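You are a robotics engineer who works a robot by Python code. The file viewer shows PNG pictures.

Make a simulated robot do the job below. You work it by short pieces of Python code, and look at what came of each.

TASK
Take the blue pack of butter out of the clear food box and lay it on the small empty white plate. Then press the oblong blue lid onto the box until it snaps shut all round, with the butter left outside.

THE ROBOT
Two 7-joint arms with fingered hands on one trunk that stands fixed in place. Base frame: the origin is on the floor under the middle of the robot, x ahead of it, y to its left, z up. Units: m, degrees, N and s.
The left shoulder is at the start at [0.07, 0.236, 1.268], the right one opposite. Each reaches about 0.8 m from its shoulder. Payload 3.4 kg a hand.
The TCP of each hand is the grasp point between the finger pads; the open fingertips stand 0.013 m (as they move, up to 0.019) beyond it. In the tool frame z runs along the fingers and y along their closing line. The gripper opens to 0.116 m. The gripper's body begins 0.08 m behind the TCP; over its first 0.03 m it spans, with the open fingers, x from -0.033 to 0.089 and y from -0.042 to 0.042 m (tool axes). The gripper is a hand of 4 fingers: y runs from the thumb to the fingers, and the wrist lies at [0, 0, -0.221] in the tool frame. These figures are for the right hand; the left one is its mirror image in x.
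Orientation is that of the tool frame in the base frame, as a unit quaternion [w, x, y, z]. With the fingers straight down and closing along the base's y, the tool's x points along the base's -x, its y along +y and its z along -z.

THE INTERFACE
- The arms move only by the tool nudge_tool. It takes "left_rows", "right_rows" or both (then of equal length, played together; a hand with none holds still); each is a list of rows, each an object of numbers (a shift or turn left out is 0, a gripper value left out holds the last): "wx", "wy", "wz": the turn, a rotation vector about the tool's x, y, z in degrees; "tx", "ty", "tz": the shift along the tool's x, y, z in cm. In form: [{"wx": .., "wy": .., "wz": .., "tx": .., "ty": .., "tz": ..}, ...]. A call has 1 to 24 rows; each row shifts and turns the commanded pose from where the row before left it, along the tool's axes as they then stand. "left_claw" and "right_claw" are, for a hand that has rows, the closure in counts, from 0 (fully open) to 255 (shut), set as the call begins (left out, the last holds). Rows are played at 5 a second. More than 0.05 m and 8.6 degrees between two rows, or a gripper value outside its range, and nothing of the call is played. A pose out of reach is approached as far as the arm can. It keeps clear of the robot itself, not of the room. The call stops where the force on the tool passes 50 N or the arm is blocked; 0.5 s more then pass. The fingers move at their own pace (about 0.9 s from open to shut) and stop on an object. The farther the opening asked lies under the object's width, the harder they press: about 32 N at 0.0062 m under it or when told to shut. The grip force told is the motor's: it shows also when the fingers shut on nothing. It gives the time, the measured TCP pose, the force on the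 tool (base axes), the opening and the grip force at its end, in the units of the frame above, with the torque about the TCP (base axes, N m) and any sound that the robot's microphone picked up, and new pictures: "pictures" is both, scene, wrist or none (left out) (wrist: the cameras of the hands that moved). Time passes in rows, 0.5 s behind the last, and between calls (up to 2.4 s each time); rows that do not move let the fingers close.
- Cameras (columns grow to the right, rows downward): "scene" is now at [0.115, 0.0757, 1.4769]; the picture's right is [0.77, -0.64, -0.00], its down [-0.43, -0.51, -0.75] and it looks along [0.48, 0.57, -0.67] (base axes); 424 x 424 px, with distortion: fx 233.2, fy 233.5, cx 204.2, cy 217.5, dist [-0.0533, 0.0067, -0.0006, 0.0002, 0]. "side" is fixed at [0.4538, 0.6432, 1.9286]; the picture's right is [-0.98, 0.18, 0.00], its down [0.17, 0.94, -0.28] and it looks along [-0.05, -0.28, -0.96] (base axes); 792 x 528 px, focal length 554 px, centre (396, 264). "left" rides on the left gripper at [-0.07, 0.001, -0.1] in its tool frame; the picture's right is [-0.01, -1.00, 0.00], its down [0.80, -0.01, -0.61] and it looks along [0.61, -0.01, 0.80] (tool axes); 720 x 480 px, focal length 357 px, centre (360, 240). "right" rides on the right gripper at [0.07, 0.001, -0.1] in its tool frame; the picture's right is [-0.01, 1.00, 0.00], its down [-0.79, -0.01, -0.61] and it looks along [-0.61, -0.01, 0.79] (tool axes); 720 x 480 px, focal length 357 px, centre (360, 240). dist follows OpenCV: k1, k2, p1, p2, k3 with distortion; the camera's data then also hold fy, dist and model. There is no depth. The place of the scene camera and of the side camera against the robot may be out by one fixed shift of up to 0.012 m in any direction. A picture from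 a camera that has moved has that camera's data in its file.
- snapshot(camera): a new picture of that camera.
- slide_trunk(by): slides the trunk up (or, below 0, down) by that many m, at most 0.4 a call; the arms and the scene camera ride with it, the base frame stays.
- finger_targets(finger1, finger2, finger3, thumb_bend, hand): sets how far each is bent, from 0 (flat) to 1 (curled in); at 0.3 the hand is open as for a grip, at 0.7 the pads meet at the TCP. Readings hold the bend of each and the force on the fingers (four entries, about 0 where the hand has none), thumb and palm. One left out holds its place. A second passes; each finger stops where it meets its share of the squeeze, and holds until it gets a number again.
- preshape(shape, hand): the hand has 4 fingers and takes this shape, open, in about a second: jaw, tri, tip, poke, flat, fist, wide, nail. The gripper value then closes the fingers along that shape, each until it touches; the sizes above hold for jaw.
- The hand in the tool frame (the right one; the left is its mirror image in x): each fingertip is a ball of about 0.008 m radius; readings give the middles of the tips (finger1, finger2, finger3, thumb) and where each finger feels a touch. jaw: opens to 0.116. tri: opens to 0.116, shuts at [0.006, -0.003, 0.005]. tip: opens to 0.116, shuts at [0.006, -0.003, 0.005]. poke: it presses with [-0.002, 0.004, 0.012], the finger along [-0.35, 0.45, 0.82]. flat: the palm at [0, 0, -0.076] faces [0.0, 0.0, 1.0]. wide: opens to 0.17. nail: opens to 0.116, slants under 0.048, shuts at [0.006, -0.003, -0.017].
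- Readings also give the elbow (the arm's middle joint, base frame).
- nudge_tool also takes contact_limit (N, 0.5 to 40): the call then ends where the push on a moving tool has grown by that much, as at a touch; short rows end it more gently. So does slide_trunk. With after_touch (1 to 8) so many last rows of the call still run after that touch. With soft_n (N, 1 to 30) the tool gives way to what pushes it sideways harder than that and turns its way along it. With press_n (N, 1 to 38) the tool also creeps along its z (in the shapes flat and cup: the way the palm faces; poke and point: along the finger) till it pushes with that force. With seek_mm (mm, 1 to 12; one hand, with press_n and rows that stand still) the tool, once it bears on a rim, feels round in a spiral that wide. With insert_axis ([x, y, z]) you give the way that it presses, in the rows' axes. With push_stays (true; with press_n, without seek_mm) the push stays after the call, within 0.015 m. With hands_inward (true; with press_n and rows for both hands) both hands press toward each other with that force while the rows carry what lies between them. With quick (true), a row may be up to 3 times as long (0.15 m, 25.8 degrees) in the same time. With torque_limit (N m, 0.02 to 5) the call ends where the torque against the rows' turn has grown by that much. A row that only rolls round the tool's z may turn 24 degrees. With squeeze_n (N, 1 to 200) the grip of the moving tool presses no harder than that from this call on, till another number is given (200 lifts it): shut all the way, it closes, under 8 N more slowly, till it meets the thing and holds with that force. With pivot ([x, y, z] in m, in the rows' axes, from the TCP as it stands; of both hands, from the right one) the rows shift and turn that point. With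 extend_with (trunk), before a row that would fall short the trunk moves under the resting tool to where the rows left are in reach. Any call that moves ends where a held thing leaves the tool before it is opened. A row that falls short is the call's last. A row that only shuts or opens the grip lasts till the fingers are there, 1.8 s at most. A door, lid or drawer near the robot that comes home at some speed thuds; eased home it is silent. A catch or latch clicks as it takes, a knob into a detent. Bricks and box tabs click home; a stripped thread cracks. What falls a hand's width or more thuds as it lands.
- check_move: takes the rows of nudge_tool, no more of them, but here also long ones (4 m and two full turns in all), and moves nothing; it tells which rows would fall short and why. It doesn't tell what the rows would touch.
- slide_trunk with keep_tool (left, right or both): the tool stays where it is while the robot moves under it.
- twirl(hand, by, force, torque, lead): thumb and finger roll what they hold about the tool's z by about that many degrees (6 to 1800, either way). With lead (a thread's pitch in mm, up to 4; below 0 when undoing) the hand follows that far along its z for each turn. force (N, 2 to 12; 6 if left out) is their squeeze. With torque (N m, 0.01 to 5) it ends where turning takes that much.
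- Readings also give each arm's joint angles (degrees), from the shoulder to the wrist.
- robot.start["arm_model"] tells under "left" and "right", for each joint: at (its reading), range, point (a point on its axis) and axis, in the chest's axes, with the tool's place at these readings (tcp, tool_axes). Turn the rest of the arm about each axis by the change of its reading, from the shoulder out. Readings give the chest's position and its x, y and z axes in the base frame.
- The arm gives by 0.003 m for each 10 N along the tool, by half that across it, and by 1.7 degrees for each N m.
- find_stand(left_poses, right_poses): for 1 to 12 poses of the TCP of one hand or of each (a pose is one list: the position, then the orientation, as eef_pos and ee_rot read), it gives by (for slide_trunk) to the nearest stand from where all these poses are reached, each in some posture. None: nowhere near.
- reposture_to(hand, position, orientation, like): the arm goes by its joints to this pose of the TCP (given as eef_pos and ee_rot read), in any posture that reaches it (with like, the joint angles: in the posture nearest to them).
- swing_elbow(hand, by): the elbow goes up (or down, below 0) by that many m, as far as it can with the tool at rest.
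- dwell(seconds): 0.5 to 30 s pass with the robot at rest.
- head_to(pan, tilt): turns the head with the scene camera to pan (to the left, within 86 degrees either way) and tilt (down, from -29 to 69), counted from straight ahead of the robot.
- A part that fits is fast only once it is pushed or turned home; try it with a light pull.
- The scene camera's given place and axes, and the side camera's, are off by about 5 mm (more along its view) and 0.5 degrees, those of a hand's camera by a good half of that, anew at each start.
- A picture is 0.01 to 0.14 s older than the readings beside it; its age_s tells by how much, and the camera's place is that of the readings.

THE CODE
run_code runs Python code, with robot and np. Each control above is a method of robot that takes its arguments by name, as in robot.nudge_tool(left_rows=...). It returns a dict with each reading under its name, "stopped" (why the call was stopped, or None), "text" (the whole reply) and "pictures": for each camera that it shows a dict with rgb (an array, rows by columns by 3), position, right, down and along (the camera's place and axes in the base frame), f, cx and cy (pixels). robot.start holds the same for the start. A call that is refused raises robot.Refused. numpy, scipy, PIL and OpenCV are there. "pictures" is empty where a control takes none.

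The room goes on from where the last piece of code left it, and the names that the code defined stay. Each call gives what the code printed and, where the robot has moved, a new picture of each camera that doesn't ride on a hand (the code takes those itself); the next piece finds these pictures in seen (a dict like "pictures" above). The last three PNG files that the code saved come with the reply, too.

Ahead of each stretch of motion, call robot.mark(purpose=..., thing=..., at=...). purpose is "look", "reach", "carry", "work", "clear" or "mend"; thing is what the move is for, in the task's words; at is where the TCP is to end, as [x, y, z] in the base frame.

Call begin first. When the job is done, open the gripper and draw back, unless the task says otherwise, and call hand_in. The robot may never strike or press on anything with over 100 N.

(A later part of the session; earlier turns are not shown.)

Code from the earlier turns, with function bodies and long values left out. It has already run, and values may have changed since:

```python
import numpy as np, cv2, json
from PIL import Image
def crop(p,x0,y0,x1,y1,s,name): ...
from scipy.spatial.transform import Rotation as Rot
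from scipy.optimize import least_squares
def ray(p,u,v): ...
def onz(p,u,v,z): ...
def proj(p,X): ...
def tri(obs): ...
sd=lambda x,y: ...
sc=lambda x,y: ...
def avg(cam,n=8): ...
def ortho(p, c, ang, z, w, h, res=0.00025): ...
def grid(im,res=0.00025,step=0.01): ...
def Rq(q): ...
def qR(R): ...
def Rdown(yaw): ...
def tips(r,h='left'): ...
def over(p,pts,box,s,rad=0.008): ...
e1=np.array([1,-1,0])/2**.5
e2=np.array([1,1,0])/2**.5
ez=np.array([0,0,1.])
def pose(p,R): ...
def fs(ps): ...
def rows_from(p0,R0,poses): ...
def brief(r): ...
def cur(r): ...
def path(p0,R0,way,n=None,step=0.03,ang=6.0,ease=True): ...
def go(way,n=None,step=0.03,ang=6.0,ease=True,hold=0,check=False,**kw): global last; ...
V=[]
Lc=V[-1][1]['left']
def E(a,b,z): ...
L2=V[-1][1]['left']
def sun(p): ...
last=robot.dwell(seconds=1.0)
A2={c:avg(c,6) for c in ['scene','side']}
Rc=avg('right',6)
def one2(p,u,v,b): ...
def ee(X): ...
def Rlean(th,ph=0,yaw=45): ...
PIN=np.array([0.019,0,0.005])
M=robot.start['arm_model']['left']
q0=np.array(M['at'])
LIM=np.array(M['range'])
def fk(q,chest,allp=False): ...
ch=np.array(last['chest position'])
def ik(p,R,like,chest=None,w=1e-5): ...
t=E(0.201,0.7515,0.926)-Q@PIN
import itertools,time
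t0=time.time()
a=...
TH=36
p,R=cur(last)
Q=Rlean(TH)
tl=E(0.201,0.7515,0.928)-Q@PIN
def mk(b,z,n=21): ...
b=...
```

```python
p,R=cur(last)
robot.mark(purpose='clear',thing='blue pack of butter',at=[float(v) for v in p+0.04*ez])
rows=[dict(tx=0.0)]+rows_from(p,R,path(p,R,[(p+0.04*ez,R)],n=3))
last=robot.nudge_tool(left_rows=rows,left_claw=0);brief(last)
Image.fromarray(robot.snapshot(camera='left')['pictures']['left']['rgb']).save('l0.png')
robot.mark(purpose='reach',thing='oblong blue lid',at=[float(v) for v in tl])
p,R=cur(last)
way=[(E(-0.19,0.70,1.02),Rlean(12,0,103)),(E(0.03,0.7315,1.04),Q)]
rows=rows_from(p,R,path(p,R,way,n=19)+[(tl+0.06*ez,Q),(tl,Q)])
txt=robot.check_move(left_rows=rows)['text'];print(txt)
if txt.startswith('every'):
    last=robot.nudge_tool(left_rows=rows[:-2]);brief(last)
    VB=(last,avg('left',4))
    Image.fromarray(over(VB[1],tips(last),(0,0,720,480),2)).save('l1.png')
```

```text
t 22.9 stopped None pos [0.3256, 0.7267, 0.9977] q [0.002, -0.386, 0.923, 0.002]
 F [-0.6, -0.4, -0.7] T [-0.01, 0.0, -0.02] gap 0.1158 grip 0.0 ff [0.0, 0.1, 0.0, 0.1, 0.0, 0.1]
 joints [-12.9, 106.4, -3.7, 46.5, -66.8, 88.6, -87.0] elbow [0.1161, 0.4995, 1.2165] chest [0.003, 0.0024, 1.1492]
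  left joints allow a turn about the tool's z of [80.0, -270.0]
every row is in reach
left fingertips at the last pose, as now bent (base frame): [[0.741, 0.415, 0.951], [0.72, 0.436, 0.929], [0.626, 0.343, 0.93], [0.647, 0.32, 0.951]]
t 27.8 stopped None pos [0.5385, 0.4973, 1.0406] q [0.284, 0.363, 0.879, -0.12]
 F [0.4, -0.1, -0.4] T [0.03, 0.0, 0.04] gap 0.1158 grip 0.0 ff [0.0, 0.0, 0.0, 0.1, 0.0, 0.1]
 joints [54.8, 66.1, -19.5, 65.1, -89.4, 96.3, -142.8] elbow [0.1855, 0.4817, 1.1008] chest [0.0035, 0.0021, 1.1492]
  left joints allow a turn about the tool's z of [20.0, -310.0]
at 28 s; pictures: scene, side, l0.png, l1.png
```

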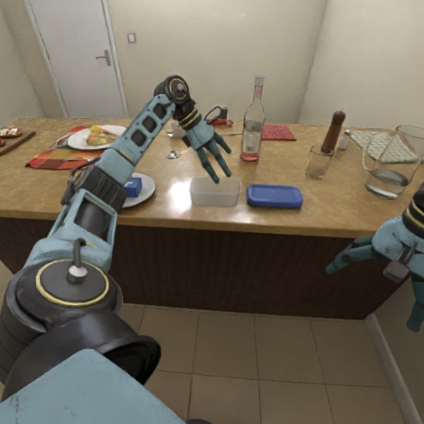

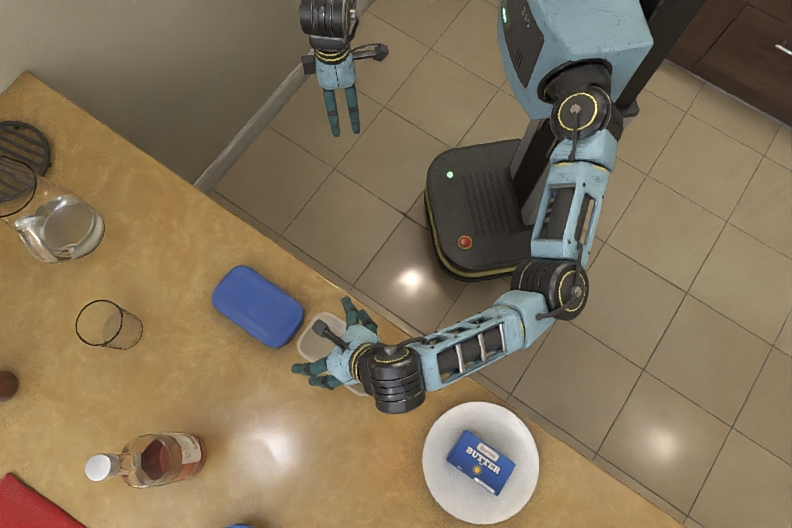

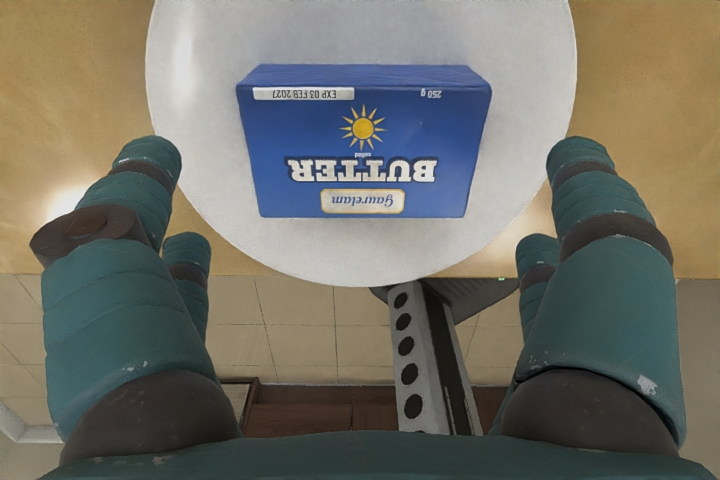

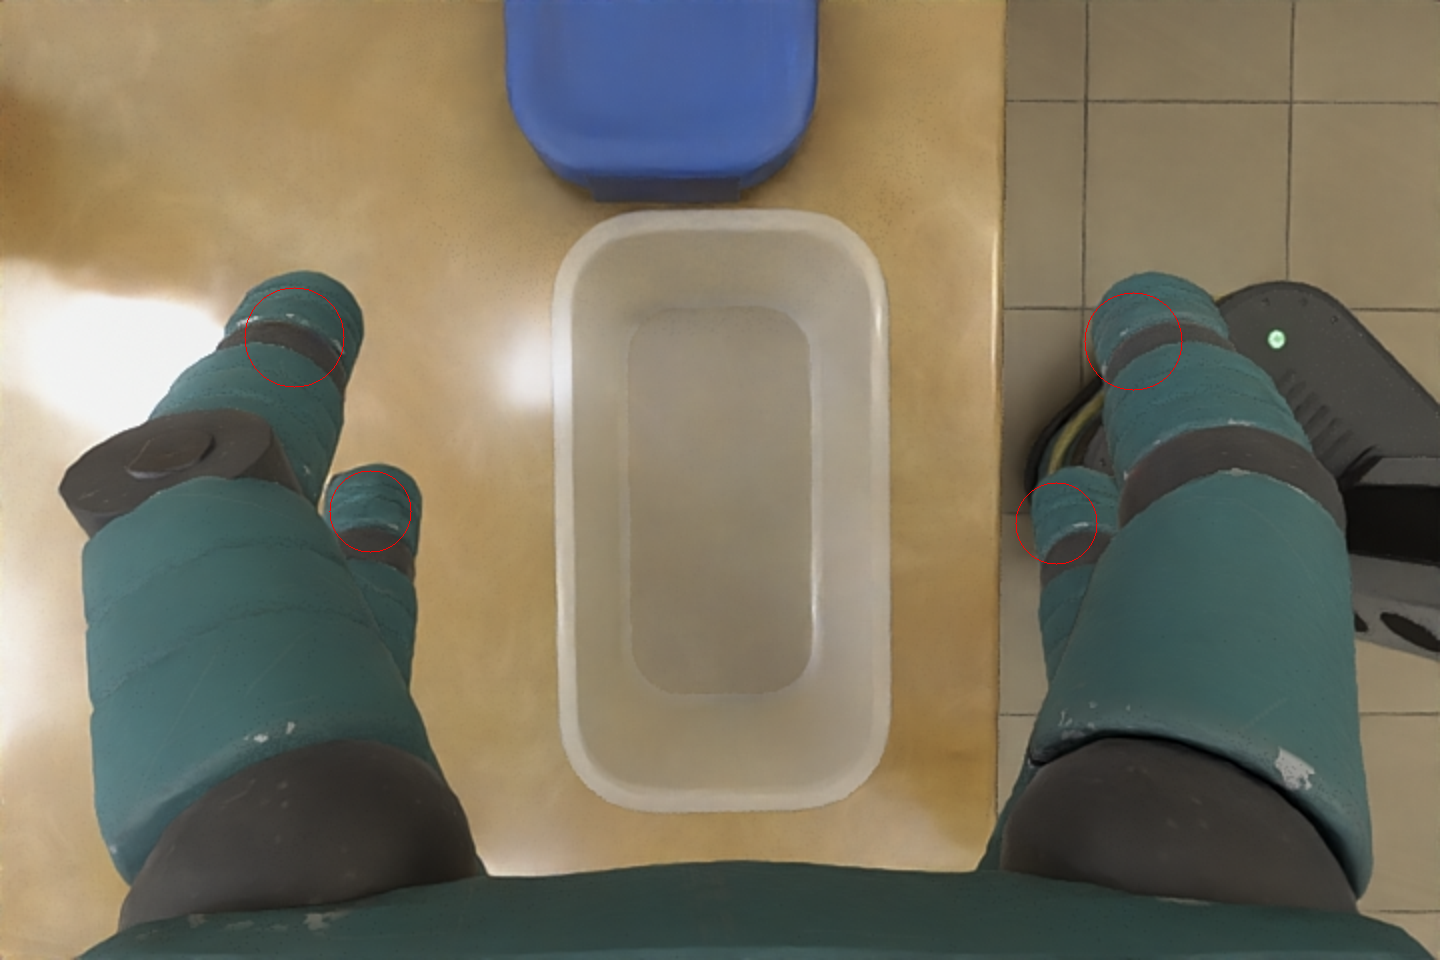

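```python
from scipy.ndimage import map_coordinates, gaussian_filter1d
def rr_pts(x,n=12,only=None):
    # rounded rectangle: centre e1,e2, angle, half length, half width, radius -> points and normals in (e1,e2)
    a,b,ang,hl,hw,r=x;P=[];N=[]
    for s in np.linspace(-1,1,n*2):
        for g in (1,-1): P.append([s*(hl-r),g*hw]);N.append([0,g])
    for s in np.linspace(-1,1,n):
        for g in (1,-1): P.append([g*hl,s*(hw-r)]);N.append([g,0])
    for t in np.radians([15,30,45,60,75]):
        for g in (1,-1):
            for h in (1,-1): P.append([g*(hl-r+r*np.cos(t)),h*(hw-r+r*np.sin(t))]);N.append([g*np.cos(t),h*np.sin(t)])
    c,s=np.cos(np.radians(ang)),np.sin(np.radians(ang));Rm=np.array([[c,-s],[s,c]])
    return np.array(P)@Rm.T+[a,b],np.array(N)@Rm.T
def rr_d(x,P):
    a,b,ang,hl,hw,r=x;c,s=np.cos(np.radians(ang)),np.sin(np.radians(ang))
    q=np.abs((P-[a,b])@np.array([[c,-s],[s,c]]))-[hl-r,hw-r]
    return np.linalg.norm(np.maximum(q,0),axis=1)+np.minimum(q.max(1),0)-r
def fit_rr(p,x,z,chan,win=0.004,it=2,name=None,fixed=None):
    im=chan(p['rgb'].astype(float));x=np.array(x,float)
    for k in range(it):
        P,N=rr_pts(x);ts=np.linspace(-win,win,41);Ed=[]
        for a,n in zip(P,N):
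            q=a+ts[:,None]*n;uv=proj(p,q[:,:1]*e1+q[:,1:]*e2+z*ez)-0.5
            if uv.min()<1 or uv[:,0].max()>im.shape[1]-2 or uv[:,1].max()>im.shape[0]-2: continue
            g=-gaussian_filter1d(map_coordinates(im,[uv[:,1],uv[:,0]],order=1),2,order=1,mode='nearest');i=g.argmax()
            if 2<i<38 and g[i]>0.4: Ed.append(q[i])
        Ed=np.array(Ed)
        if fixed is None: x=least_squares(lambda y:rr_d(y,Ed),x,loss='cauchy',f_scale=0.0004,x_scale=[1,1,1000,1,1,1]).x
        else: x[:3]=least_squares(lambda y:rr_d(np.r_[y,x[3:]],Ed),x[:3],loss='cauchy',f_scale=0.0004,x_scale=[1,1,1000]).x
    if name:
        s=2 if p['rgb'].shape[1]==720 else 3
        o=cv2.resize(p['rgb'],None,fx=s,fy=s,interpolation=cv2.INTER_CUBIC);P,_=rr_pts(x)
        for u,v in proj(p,P[:,:1]*e1+P[:,1:]*e2+z*ez): cv2.circle(o,(int(u*s),int(v*s)),2,(255,0,0),-1)
        Image.fromarray(o).save(name)
    return x.round(4),len(Ed),np.median(np.abs(rr_d(x,Ed))).round(5)
cb=lambda im:im[...,2]-0.5*im[...,0]
for z in [0.964,0.968]:
    print(z,'top view',fit_rr(VB[1],[0.011,0.7315,0.5,0.081,0.045,0.022],z,cb,name='f1.png'))
    print(z,'first view',fit_rr(Lc,[0.011,0.7325,0.5,0.081,0.045,0.022],z,cb))
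    print(z,'side view',fit_rr(A2['side'],[0.009,0.7275,0.5,0.081,0.045,0.022],z-0.008,cb))
print('lid sides',[ee(onz(VB[1],u/2,20,0.933)) for u in (505,818)],'tab',[ee(onz(VB[1],u/2,179/2,0.931)) for u in (594,740)],'edge',ee(onz(VB[1],501,200,0.91)))
r=go([(tl+np.array([0,0,0.065])-0.03*e1,Q),(tl+0.035*ez,Q)],n=10)
VL=(last,avg('left',4))
Image.fromarray(over(VL[1],tips(last),(0,0,720,480),2)).save('l1.png')
```

```text
0.964 top view (array([0.0131, 0.7294, 1.03  , 0.0839, 0.0466, 0.0265]), 92, np.float64(8e-05))
0.964 first view (array([0.0112, 0.7308, 0.3422, 0.0837, 0.0468, 0.0269]), 89, np.float64(0.0001))
0.964 side view (array([0.0099, 0.7283, 0.659 , 0.0815, 0.0453, 0.0255]), 92, np.float64(0.00016))
0.968 top view (array([0.0134, 0.7294, 1.0202, 0.0822, 0.0456, 0.026 ]), 92, np.float64(7e-05))
0.968 first view (array([0.0112, 0.7324, 0.3401, 0.0816, 0.0456, 0.0263]), 90, np.float64(8e-05))
0.968 side view (array([0.0093, 0.7285, 0.6428, 0.0812, 0.0451, 0.0254]), 92, np.float64(0.00017))
lid sides [array([0.1604, 0.7987, 0.933 ]), array([0.1616, 0.6997, 0.933 ])] tab [array([0.118 , 0.7709, 0.931 ]), array([0.1185, 0.7241, 0.931 ])] edge [0.0502 0.6299 0.91  ]
t 30.6 stopped None pos [0.6827, 0.3786, 0.9778] q [0.286, 0.365, 0.878, -0.118]
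 F [-0.2, 0.8, 0.2] T [0.03, 0.01, -0.01] gap 0.1158 grip 0.0 ff [0.0, 0.1, 0.1, 0.1, 0.1, 0.0]
 joints [74.1, 36.4, -34.6, 36.2, -105.7, 83.1, -145.8] elbow [0.2989, 0.3859, 1.1105] chest [0.0044, 0.003, 1.1488]
  left joints allow a turn about the tool's z of [20.0, -320.0]
at 31 s; pictures: scene, side, f1.png, l1.png
```

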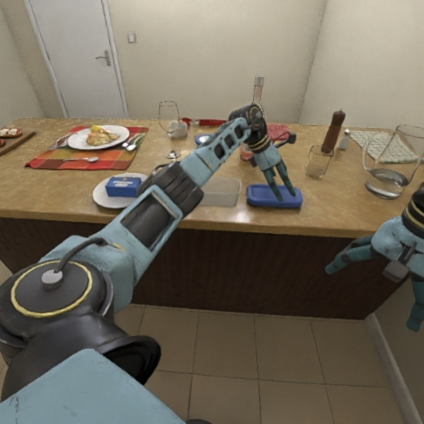

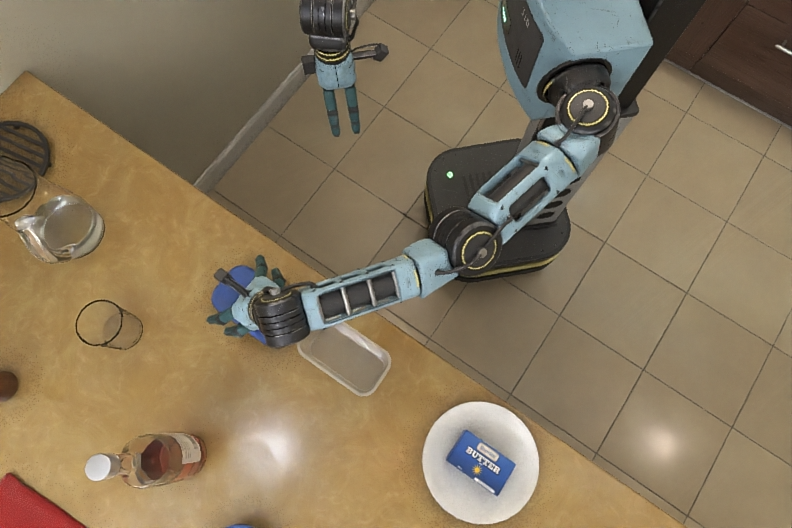

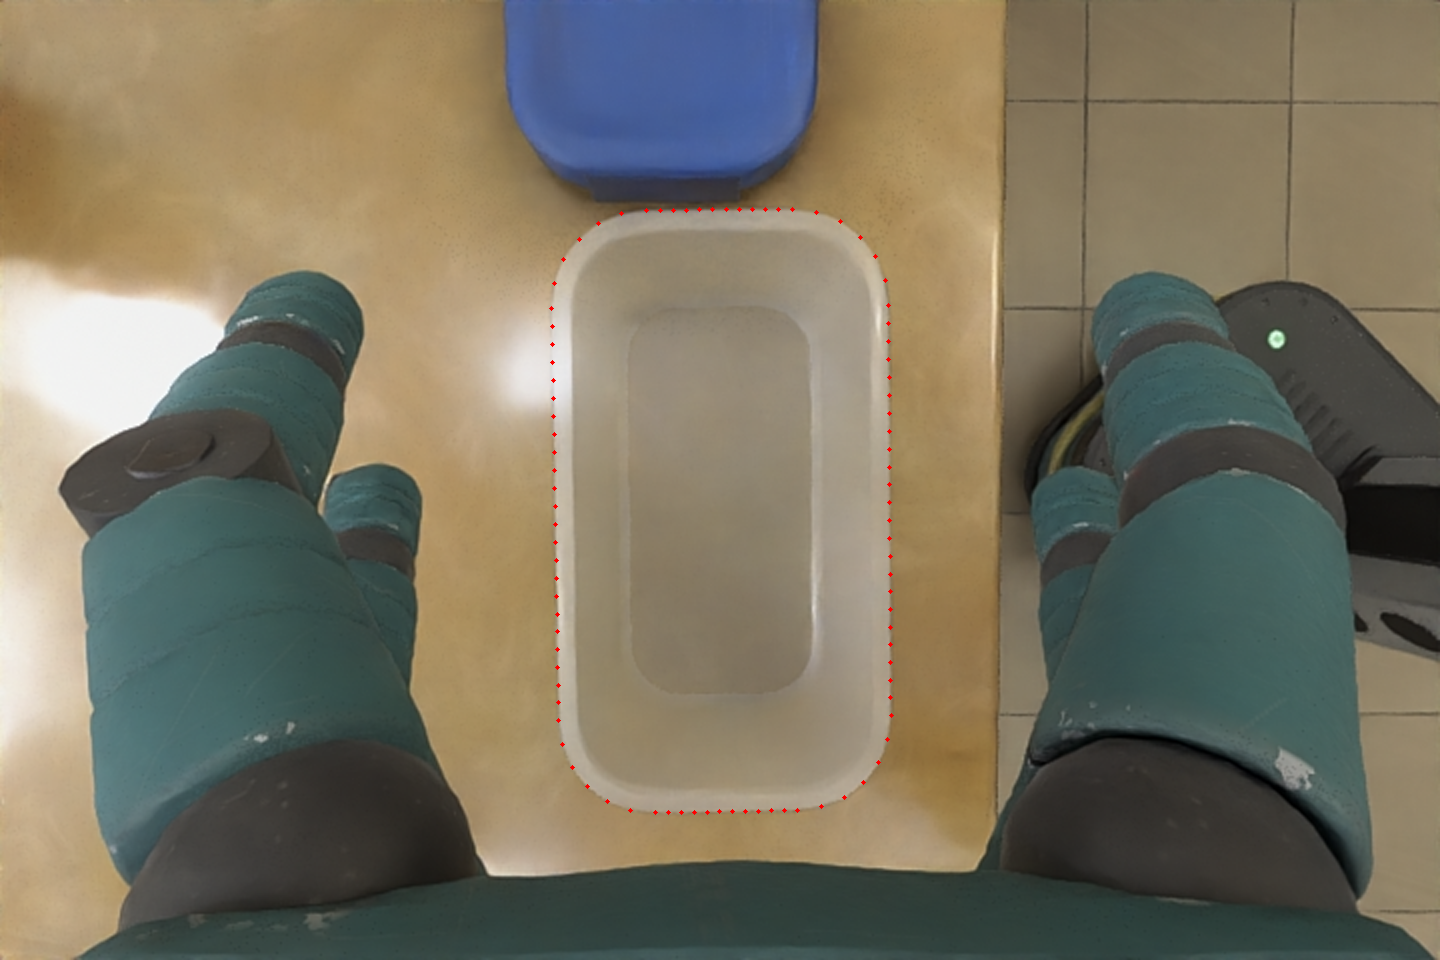

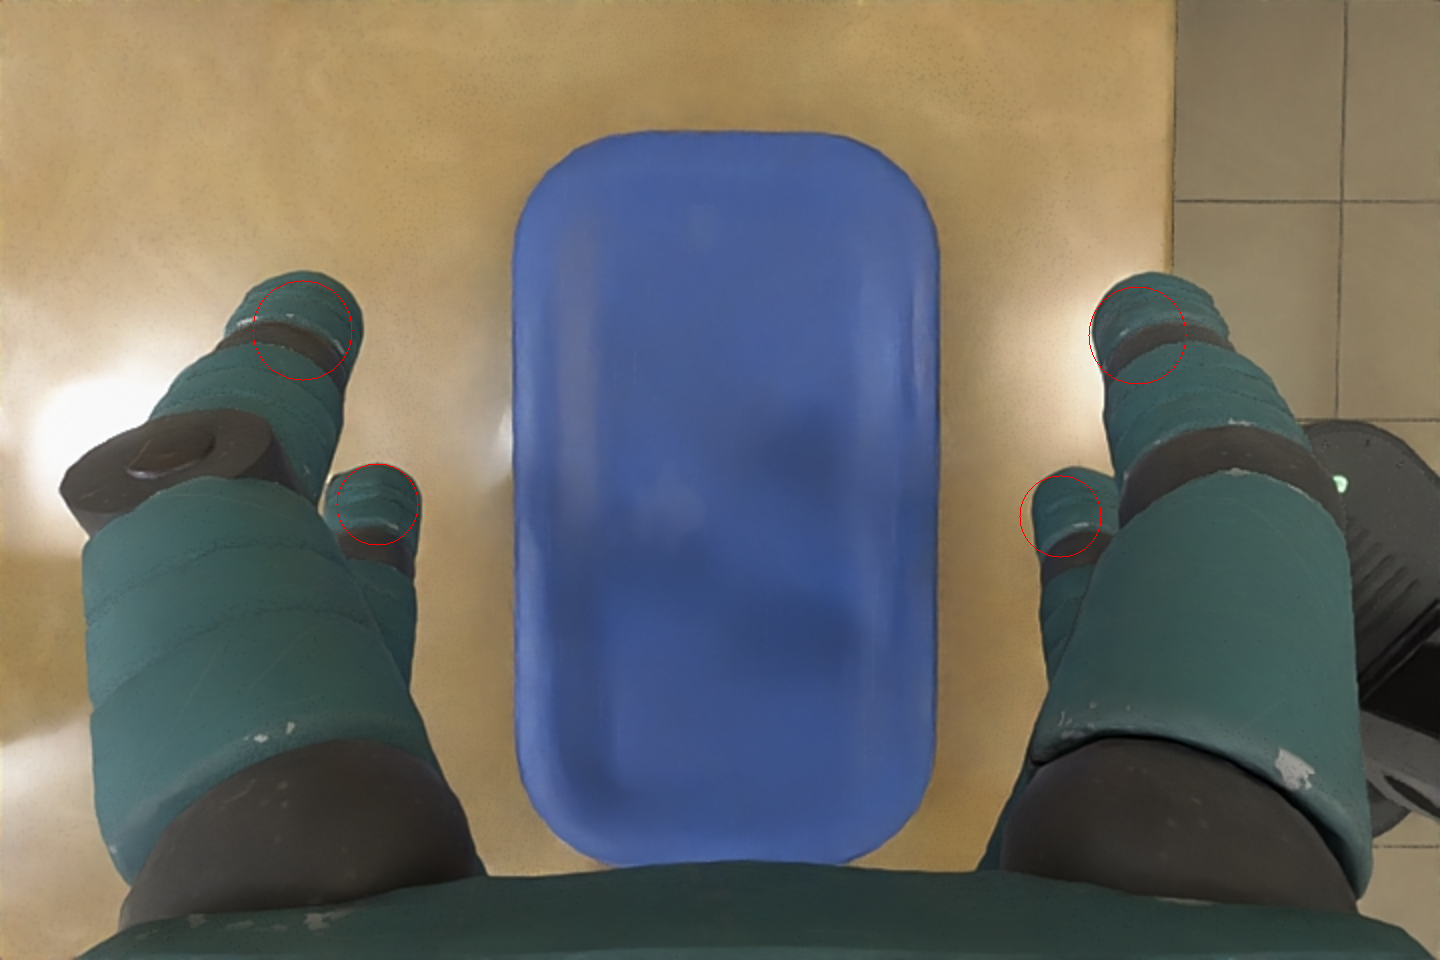

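```python
cl=lambda im:im[...,2]-im[...,0]
for z in [0.929,0.932,0.935]:
    print(z,'hand',fit_rr(VL[1],[0.203,0.7495,0.3,0.085,0.049,0.029],z,cl,name='f1.png' if z==0.932 else None))
    print(z,'side',fit_rr(A2['side'],[0.197,0.7475,0.3,0.085,0.049,0.029],z-0.008,cl))
p,R=cur(last);print('pinch point',ee(p+R@PIN),'tips',[ee(t) for t in tips(last)])
print('tool y',ee(R[:,1]),'z',ee(R[:,2]))
```

```text
0.929 hand (array([0.2024, 0.7484, 0.2281, 0.0879, 0.051 , 0.0302]), 92, np.float64(0.00014))
0.929 side (array([ 0.1994,  0.7471, -0.0209,  0.0852,  0.049 ,  0.0304]), 92, np.float64(0.00022))
0.932 hand (array([0.2025, 0.7484, 0.2443, 0.0864, 0.0501, 0.0295]), 92, np.float64(0.00017))
0.932 side (array([ 0.1984,  0.7472, -0.0303,  0.085 ,  0.0488,  0.0302]), 92, np.float64(0.00023))
0.935 hand (array([0.2027, 0.7485, 0.239 , 0.0849, 0.0492, 0.029 ]), 92, np.float64(0.00011))
0.935 side (array([ 0.1974,  0.7473, -0.0557,  0.0847,  0.0487,  0.0303]), 92, np.float64(0.00021))
pinch point [0.2026 0.7505 0.9626] tips [array([0.2327, 0.8169, 0.9854]), array([0.2035, 0.8165, 0.9617]), array([0.2019, 0.6846, 0.9635]), array([0.2328, 0.6829, 0.9848])]
tool y [0.0021 1.     0.0016] z [ 5.885e-01  1.000e-04 -8.085e-01]
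at 31 s; pictures: f1.png
```

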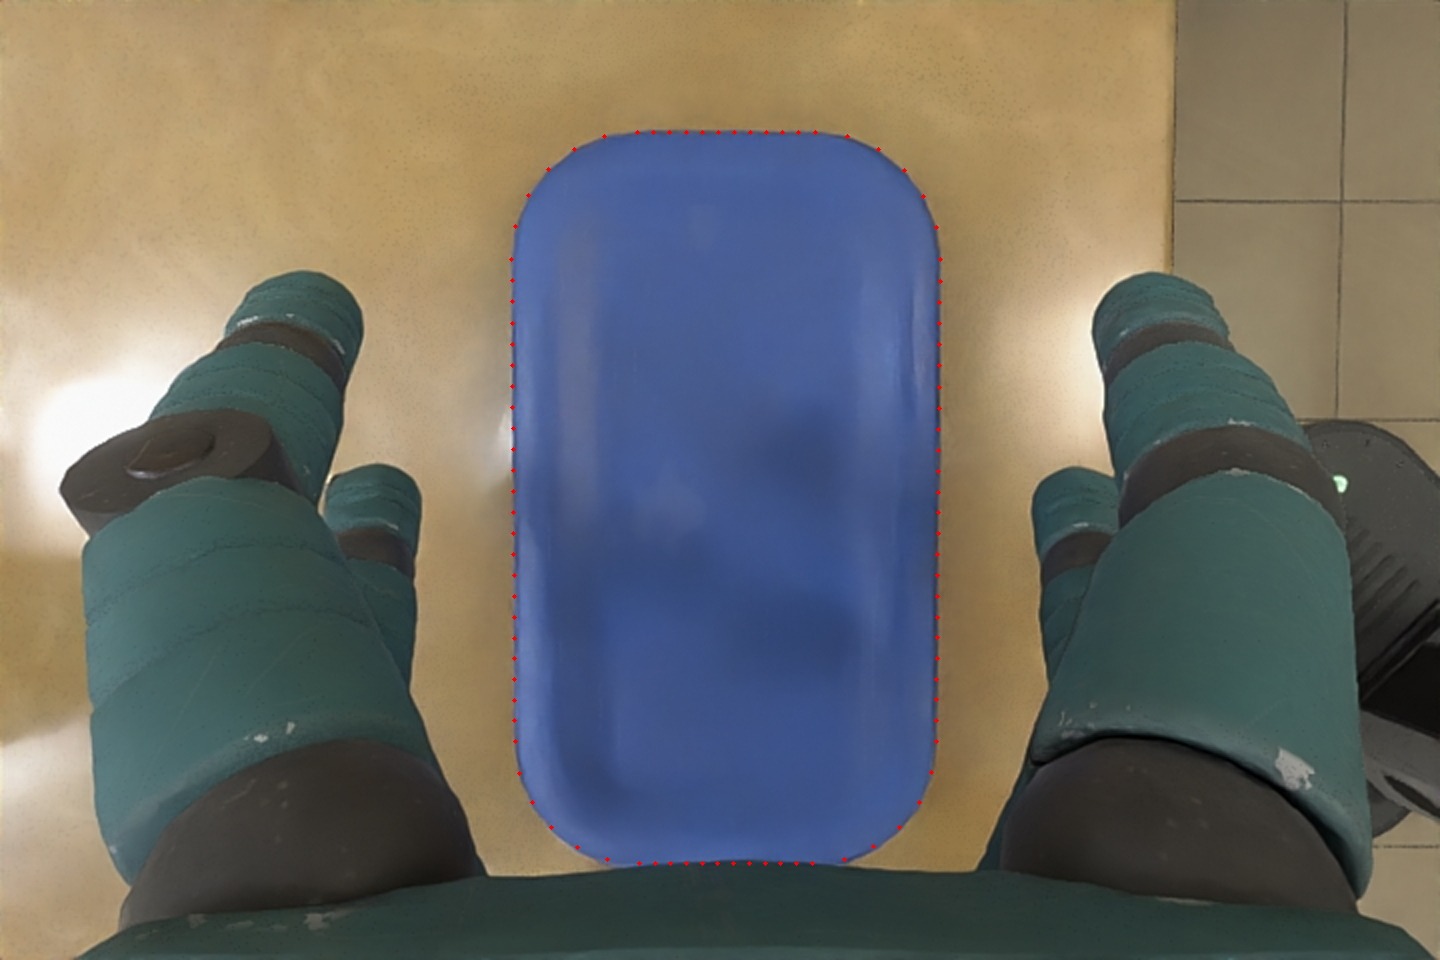

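```python
tl=E(0.2028,0.7503,0.9285)-Q@PIN
r=go([(tl,Q)],n=5,squeeze_n=8,contact_limit=5)
p,R=cur(last);print('pinch point',ee(p+R@PIN))
VG0=(last,avg('left',3))
if last['stopped'] is None:
    last=robot.finger_targets(hand='left',finger2=0.7,finger3=0.7);brief(last);print(last['left_bend'],[ee(t) for t in tips(last)])
VG=(last,avg('left',3))
print(fit_rr(VG0[1],[0.2027,0.7485,0.24,0.0849,0.0492,0.029],0.935,cl))
print(fit_rr(VG[1],[0.2027,0.7485,0.24,0.0849,0.0492,0.029],0.935,cl,name='f1.png'))
crop(avg('scene',3),230,150,320,220,12,'scene1.png')
```

```text
t 32.4 stopped None pos [0.6841, 0.3795, 0.9451] q [0.286, 0.365, 0.878, -0.118]
 F [-0.4, 0.4, 1.8] T [0.0, 0.0, 0.01] gap 0.1158 grip 0.1 ff [0.1, 0.0, 0.0, 0.1, 0.0, 0.0]
 joints [70.9, 36.0, -34.7, 35.1, -104.8, 79.8, -148.1] elbow [0.2955, 0.3832, 1.0938] chest [0.0044, 0.0031, 1.1488]
  left joints allow a turn about the tool's z of [20.0, -320.0]
pinch point [0.203  0.7521 0.9299]
t 33.6 stopped None pos [0.6841, 0.3795, 0.9451] q [0.286, 0.365, 0.878, -0.118]
 F [-0.4, -0.1, 0.7] T [0.02, 0.03, 0.02] gap 0.1175 grip 2.3 ff [0.0, 2.5, 2.5, 0.0, 0.0, 0.0]
 joints [70.9, 36.0, -34.7, 35.1, -104.8, 79.8, -148.1] elbow [0.2955, 0.3832, 1.0938] chest [0.0044, 0.003, 1.1488]
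  left_mean force [-0.27, -0.17, -0.09]
  left_touch [None, [0.0186, 0.0495, -0.0032], [0.0199, -0.0494, -0.003], None]
  right_mean force [0.27, 0.18, -0.16]
[0.3, 0.37, 0.37, 0.19] [array([0.2331, 0.8185, 0.9527]), array([0.2041, 0.8078, 0.9284]), array([0.2034, 0.6962, 0.9276]), array([0.2331, 0.6845, 0.9521])]
(array([0.2038, 0.7503, 0.2004, 0.0829, 0.0491, 0.0295]), 74, np.float64(2e-05))
(array([0.2065, 0.7511, 0.2003, 0.0802, 0.049 , 0.0296]), 79, np.float64(7e-05))
at 34 s; pictures: scene, side, f1.png, scene1.png
```

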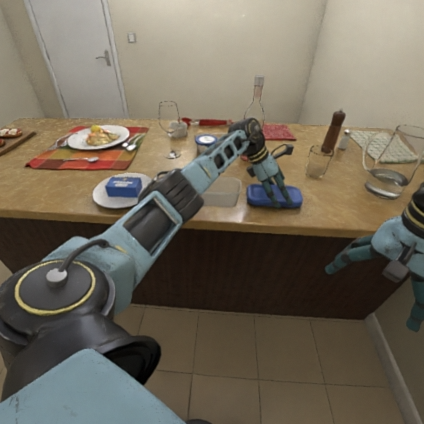

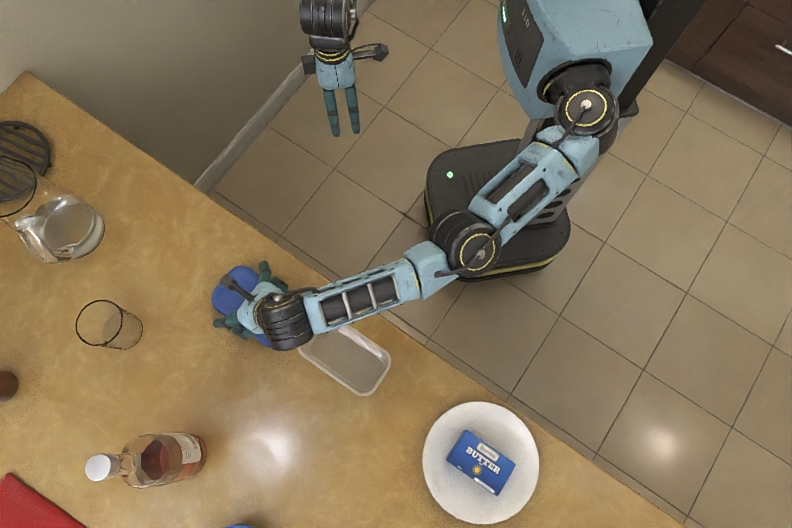

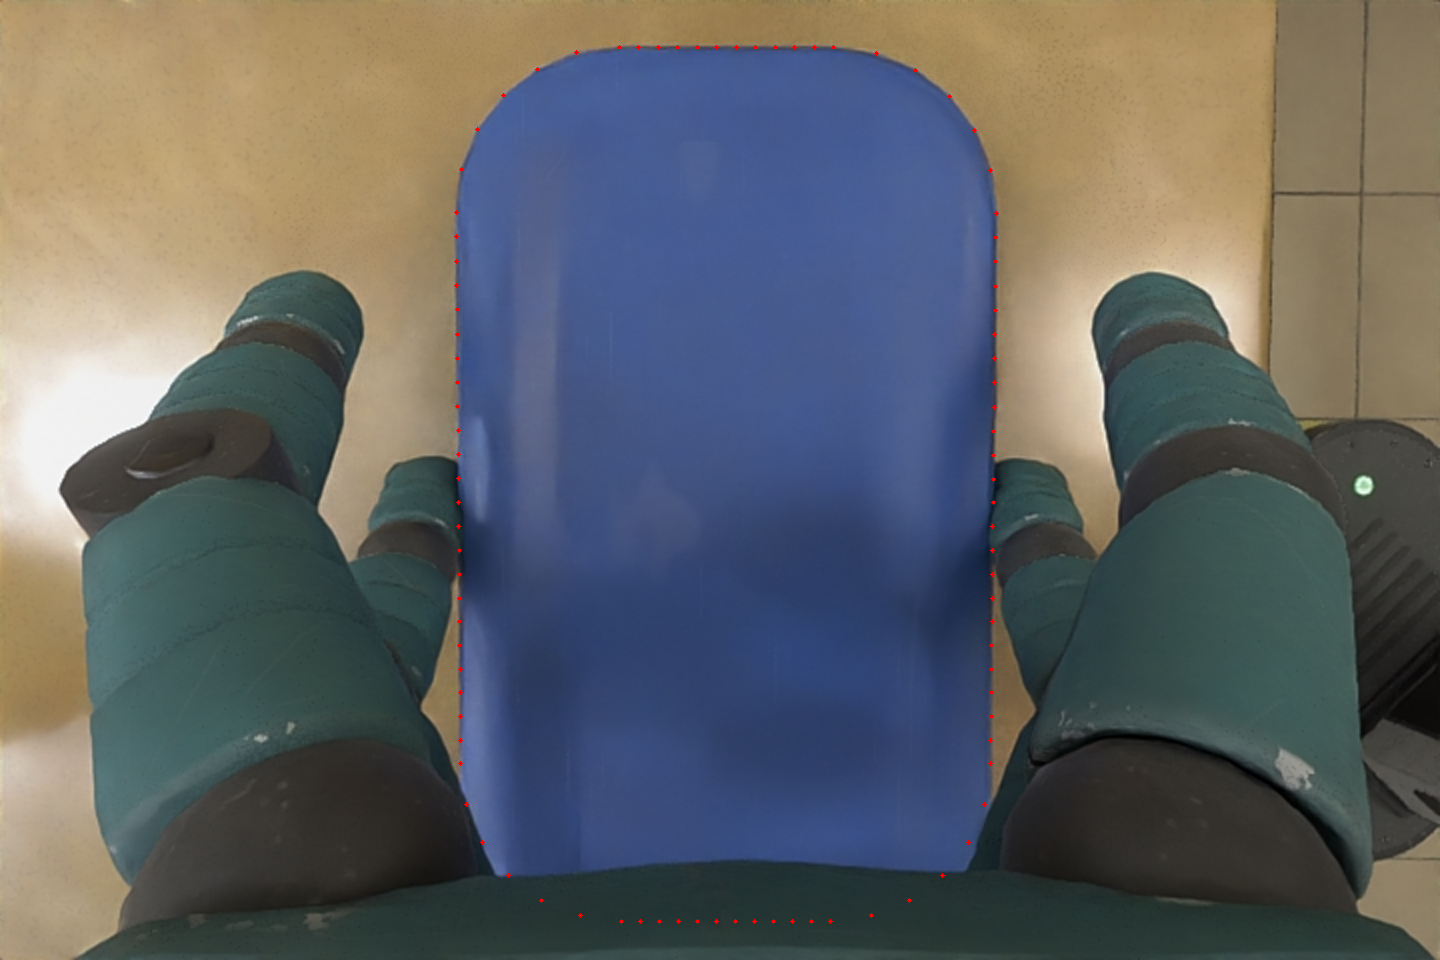

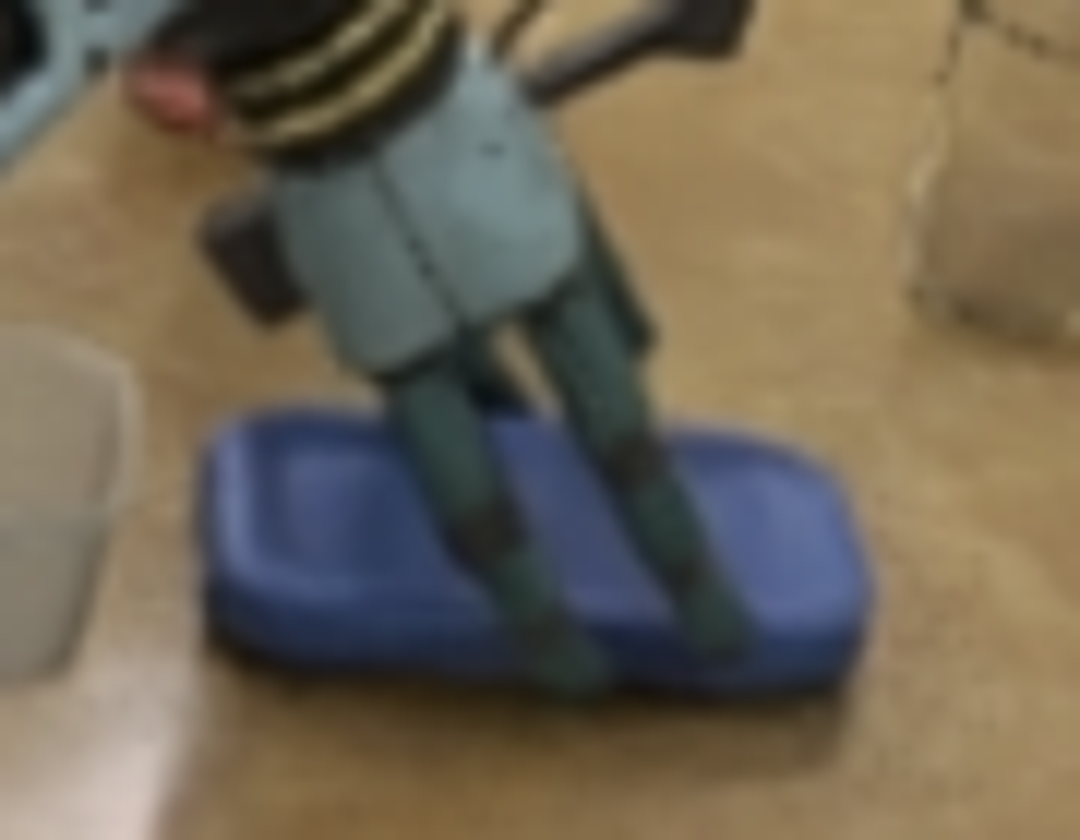

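```python
robot.mark(purpose='carry',thing='oblong blue lid',at=[float(v) for v in E(0.027,0.731,0.995)])
p,R=cur(last)
r=go([(p+0.03*ez,Q),(p+0.078*ez-0.008*e1-0.006*e2,Q)],n=8)
VH=(last,avg('left',3))
def fit_lid(p,x0,name=None,win=0.005):
    # pose of the lid's top outline: centre e1,e2,z, yaw, pitch, roll
    im=cl(p['rgb'].astype(float));x=np.array(x0,float);Bm=np.c_[e1,e2,ez]
    P,N=rr_pts([0,0,0,0.0849,0.0491,0.0293])
    def W(x,q): return (np.c_[q,np.zeros(len(q))]@Rot.from_euler('zyx',x[3:],degrees=True).as_matrix().T+x[:3])@Bm.T
    for k in range(3):
        ts=np.linspace(-win,win,41);U=[]
        for a,n in zip(P,N):
            uv=proj(p,W(x,a+ts[:,None]*n))
            if uv.min()<2 or uv[:,0].max()>718 or uv[:,1].max()>428: continue
            pr=map_coordinates(im,[uv[:,1]-.5,uv[:,0]-.5],order=1);g=-gaussian_filter1d(pr,2,order=1,mode='nearest');i=g.argmax()
            if 2<i<38 and g[i]>2 and pr[-1]<10: U.append(uv[i])
        D=np.array([ray(p,u,v)[1] for u,v in U])@Bm;o=p['position']@Bm
        def res(x):
            Rm=Rot.from_euler('zyx',x[3:],degrees=True).as_matrix();oo=(o-x[:3])@Rm;dd=D@Rm
            q=oo[:2]-dd[:,:2]*(oo[2]/dd[:,2:])
            return np.r_[rr_d([0,0,0,0.0849,0.0491,0.0293],q),1e-4*x[5]]
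        x=least_squares(res,x,loss='cauchy',f_scale=0.0003,x_scale=[1,1,1,1000,1000,1000]).x
    if name:
        o=cv2.resize(p['rgb'],None,fx=2,fy=2,interpolation=cv2.INTER_CUBIC)
        for u,v in proj(p,W(x,P)): cv2.circle(o,(int(u*2),int(v*2)),2,(255,0,0),-1)
        Image.fromarray(o).save(name)
    return x.round(4),len(U),np.median(np.abs(res(x))).round(5)
print('hover',fit_lid(VL[1],[0.2027,0.7485,0.935,0.2,0,0]))
xg=fit_lid(VG[1],[0.2018,0.7511,0.935,0.2,0,0]);print('grasp',xg,xg[0][:3]-ee(cur(VG[0])[0]))
xh=fit_lid(VH[1],np.r_[xg[0][:3]+ee(cur(last)[0]-cur(VG[0])[0]),0.2,0,0],name='f1.png');print('held',xh,xh[0][:3]-ee(cur(last)[0]))
crop(avg('scene',3),190,130,320,220,9,'scene1.png')
```

```text
t 35.8 stopped None pos [0.6725, 0.3813, 1.0226] q [0.286, 0.365, 0.878, -0.118]
 F [1.0, -0.3, 1.0] T [-0.01, -0.01, -0.03] gap 0.1175 grip 2.8 ff [0.0, 3.0, 3.0, 0.0, 0.1, 0.1]
 joints [76.9, 39.1, -35.5, 41.2, -104.5, 87.5, -141.5] elbow [0.2916, 0.3952, 1.1208] chest [0.0044, 0.0031, 1.1488]
  left_touch [None, [0.0196, 0.0492, -0.0034], [0.0188, -0.0488, -0.0032], None]
  left joints allow a turn about the tool's z of [30.0, -320.0]
hover (array([ 0.2024,  0.7485,  0.9356,  0.2375,  0.0842, -0.0528]), 76, np.float64(1e-05))
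grasp (array([ 0.2017,  0.7511,  0.9348,  0.1995, -0.1814,  0.0639]), 54, np.float64(3e-05)) [-0.0137 -0.001  -0.0103]
Traceback (most recent call last):
  File "code24", line 31, in <module>
    xh=fit_lid(VH[1],np.r_[xg[0][:3]+ee(cur(last)[0]-cur(VG[0])[0]),0.2,0,0],name='f1.png');print('held',xh,xh[0][:3]-ee(cur(last)[0]))
  File "code24", line 28, in fit_lid
    return x.round(4),len(U),np.median(np.abs(res(x))).round(5)
                                              ~~~^^^
  File "code24", line 21, in res
    q=oo[:2]-dd[:,:2]*(oo[2]/dd[:,2:])
                       ~~~~~^~~~~~~~~
ValueError: operands could not be broadcast together with shapes (1440,3) (55,1)
at 36 s; pictures: scene, side, f1.png
```

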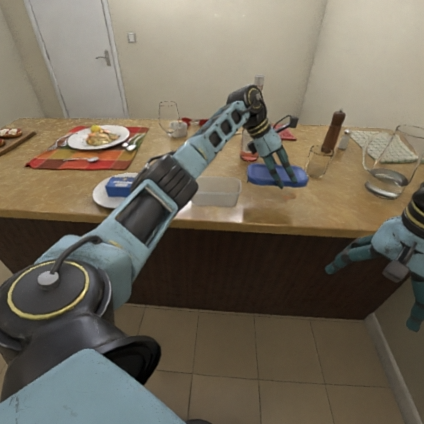

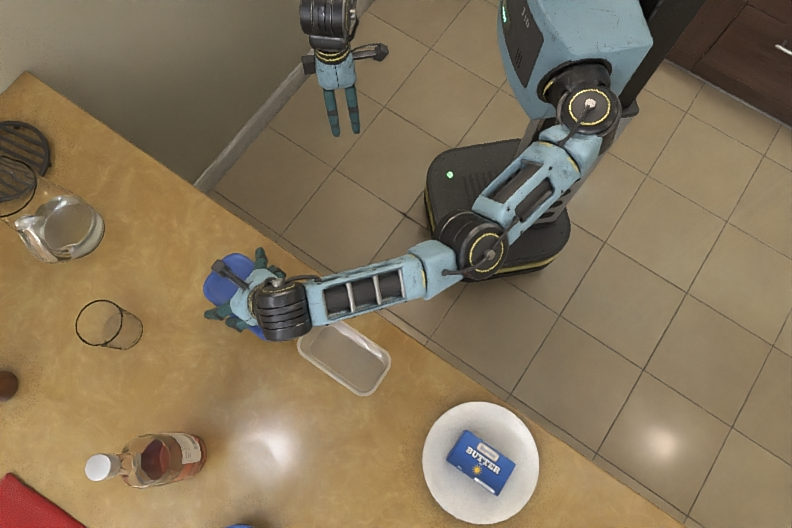

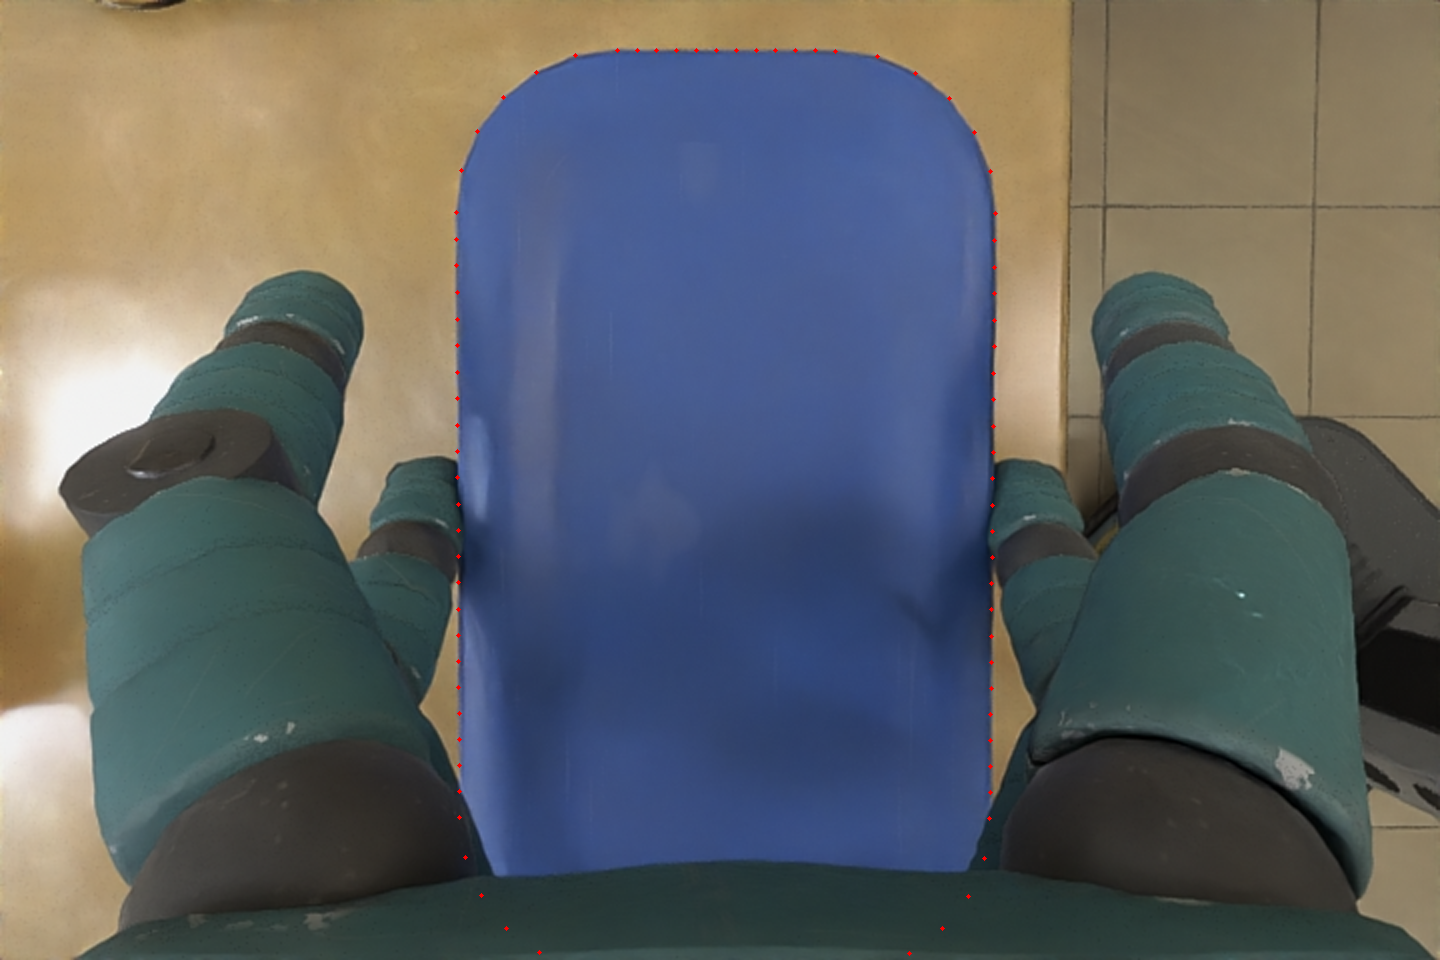

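```python
def fit_lid(p,x0,name=None,win=0.005):
    im=cl(p['rgb'].astype(float));x=np.array(x0,float);Bm=np.c_[e1,e2,ez]
    P,N=rr_pts([0,0,0,0.0849,0.0491,0.0293])
    def W(x,q): return (np.c_[q,np.zeros(len(q))]@Rot.from_euler('zyx',x[3:],degrees=True).as_matrix().T+x[:3])@Bm.T
    for k in range(3):
        ts=np.linspace(-win,win,41);U=[]
        for a,n in zip(P,N):
            uv=proj(p,W(x,a+ts[:,None]*n))
            if uv.min()<2 or uv[:,0].max()>718 or uv[:,1].max()>428: continue
            pr=map_coordinates(im,[uv[:,1]-.5,uv[:,0]-.5],order=1);g=-gaussian_filter1d(pr,2,order=1,mode='nearest');i=g.argmax()
            if 2<i<38 and g[i]>2 and pr[-1]<10:
                d=0.5*(g[i-1]-g[i+1])/(g[i-1]-2*g[i]+g[i+1]);U.append(uv[i]+d*(uv[i+1]-uv[i]))
        D=np.array([ray(p,u,v)[1] for u,v in U])@Bm;o=p['position']@Bm
        def res(x):
            Rm=Rot.from_euler('zyx',x[3:],degrees=True).as_matrix();oo=(o-x[:3])@Rm;dd=D@Rm
            q=oo[:2]-dd[:,:2]*(oo[2]/dd[:,2:])
            return np.r_[rr_d([0,0,0,0.0849,0.0491,0.0293],q),1e-4*x[5]]
        x=least_squares(res,x,loss='cauchy',f_scale=0.0003,x_scale=[1,1,1,1000,1000,1000]).x
    if name:
        pic=cv2.resize(p['rgb'],None,fx=2,fy=2,interpolation=cv2.INTER_CUBIC)
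        for u,v in proj(p,W(x,P)): cv2.circle(pic,(int(u*2),int(v*2)),2,(255,0,0),-1)
        Image.fromarray(pic).save(name)
    return x.round(4),len(U),np.median(np.abs(res(x))).round(5)
xh=fit_lid(VH[1],np.r_[xg[0][:3]+ee(cur(last)[0]-cur(VG[0])[0]),0.2,0,0]);rel=xh[0][:3]-ee(cur(last)[0]);print('held',xh,rel)
BOX=fit_rr(VB[1],[0.0134,0.7294,1,0.082,0.0455,0.026],0.969,cb)[0];print(BOX)
p,R=cur(last)
Qb=Rot.from_euler('z',BOX[2]-xh[0][3],degrees=True).as_matrix()@R
tb=E(BOX[0]-rel[0],BOX[1]-rel[1],1.012)
way=[(tb+0.03*e1+0.009*ez,Qb),(tb,Qb)]
go(way+[(tb-0.035*ez,Qb)],check=True)
r=go(way,n=13)
VP=(last,avg('left',4))
xp=fit_lid(VP[1],np.r_[rel+ee(cur(last)[0]),1,0,0],name='f1.png');print('hover',xp,xp[0][:3]-ee(cur(last)[0]))
crop(avg('scene',4),170,140,270,220,12,'scene1.png')
crop(avg('side',4),270,290,420,420,8,'side1.png')
```

```text
held (array([ 0.1938,  0.7446,  1.0131,  0.2976,  0.348 , -0.0291]), 55, np.float64(7e-05)) [-0.0121 -0.0005 -0.0095]
[0.0135 0.7295 1.0263 0.0817 0.0454 0.0258]
10 every row is in reach
left fingertips at the last pose, as now bent (base frame): [[0.593, 0.532, 0.985], [0.564, 0.545, 0.961], [0.486, 0.465, 0.96], [0.5, 0.436, 0.984]]
t 38.8 stopped None pos [0.5328, 0.4967, 1.0129] q [0.289, 0.357, 0.881, -0.115]
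 F [0.4, 0.2, 0.0] T [0.02, 0.0, 0.0] gap 0.1175 grip 2.9 ff [0.1, 3.0, 3.0, 0.0, 0.0, 0.1]
 joints [45.7, 69.4, -17.9, 69.5, -85.3, 89.9, -142.5] elbow [0.164, 0.4899, 1.095] chest [0.0026, 0.0026, 1.1474]
  left_touch [None, [0.0187, 0.0491, -0.0031], [0.0193, -0.0484, -0.0017], None]
  left joints allow a turn about the tool's z of [20.0, -310.0]
hover (array([0.0133, 0.7262, 1.0045, 1.3479, 0.3098, 0.0126]), 54, np.float64(5e-05)) [-0.0122 -0.0018 -0.0084]
at 39 s; pictures: scene, side, f1.png, scene1.png, side1.png
```

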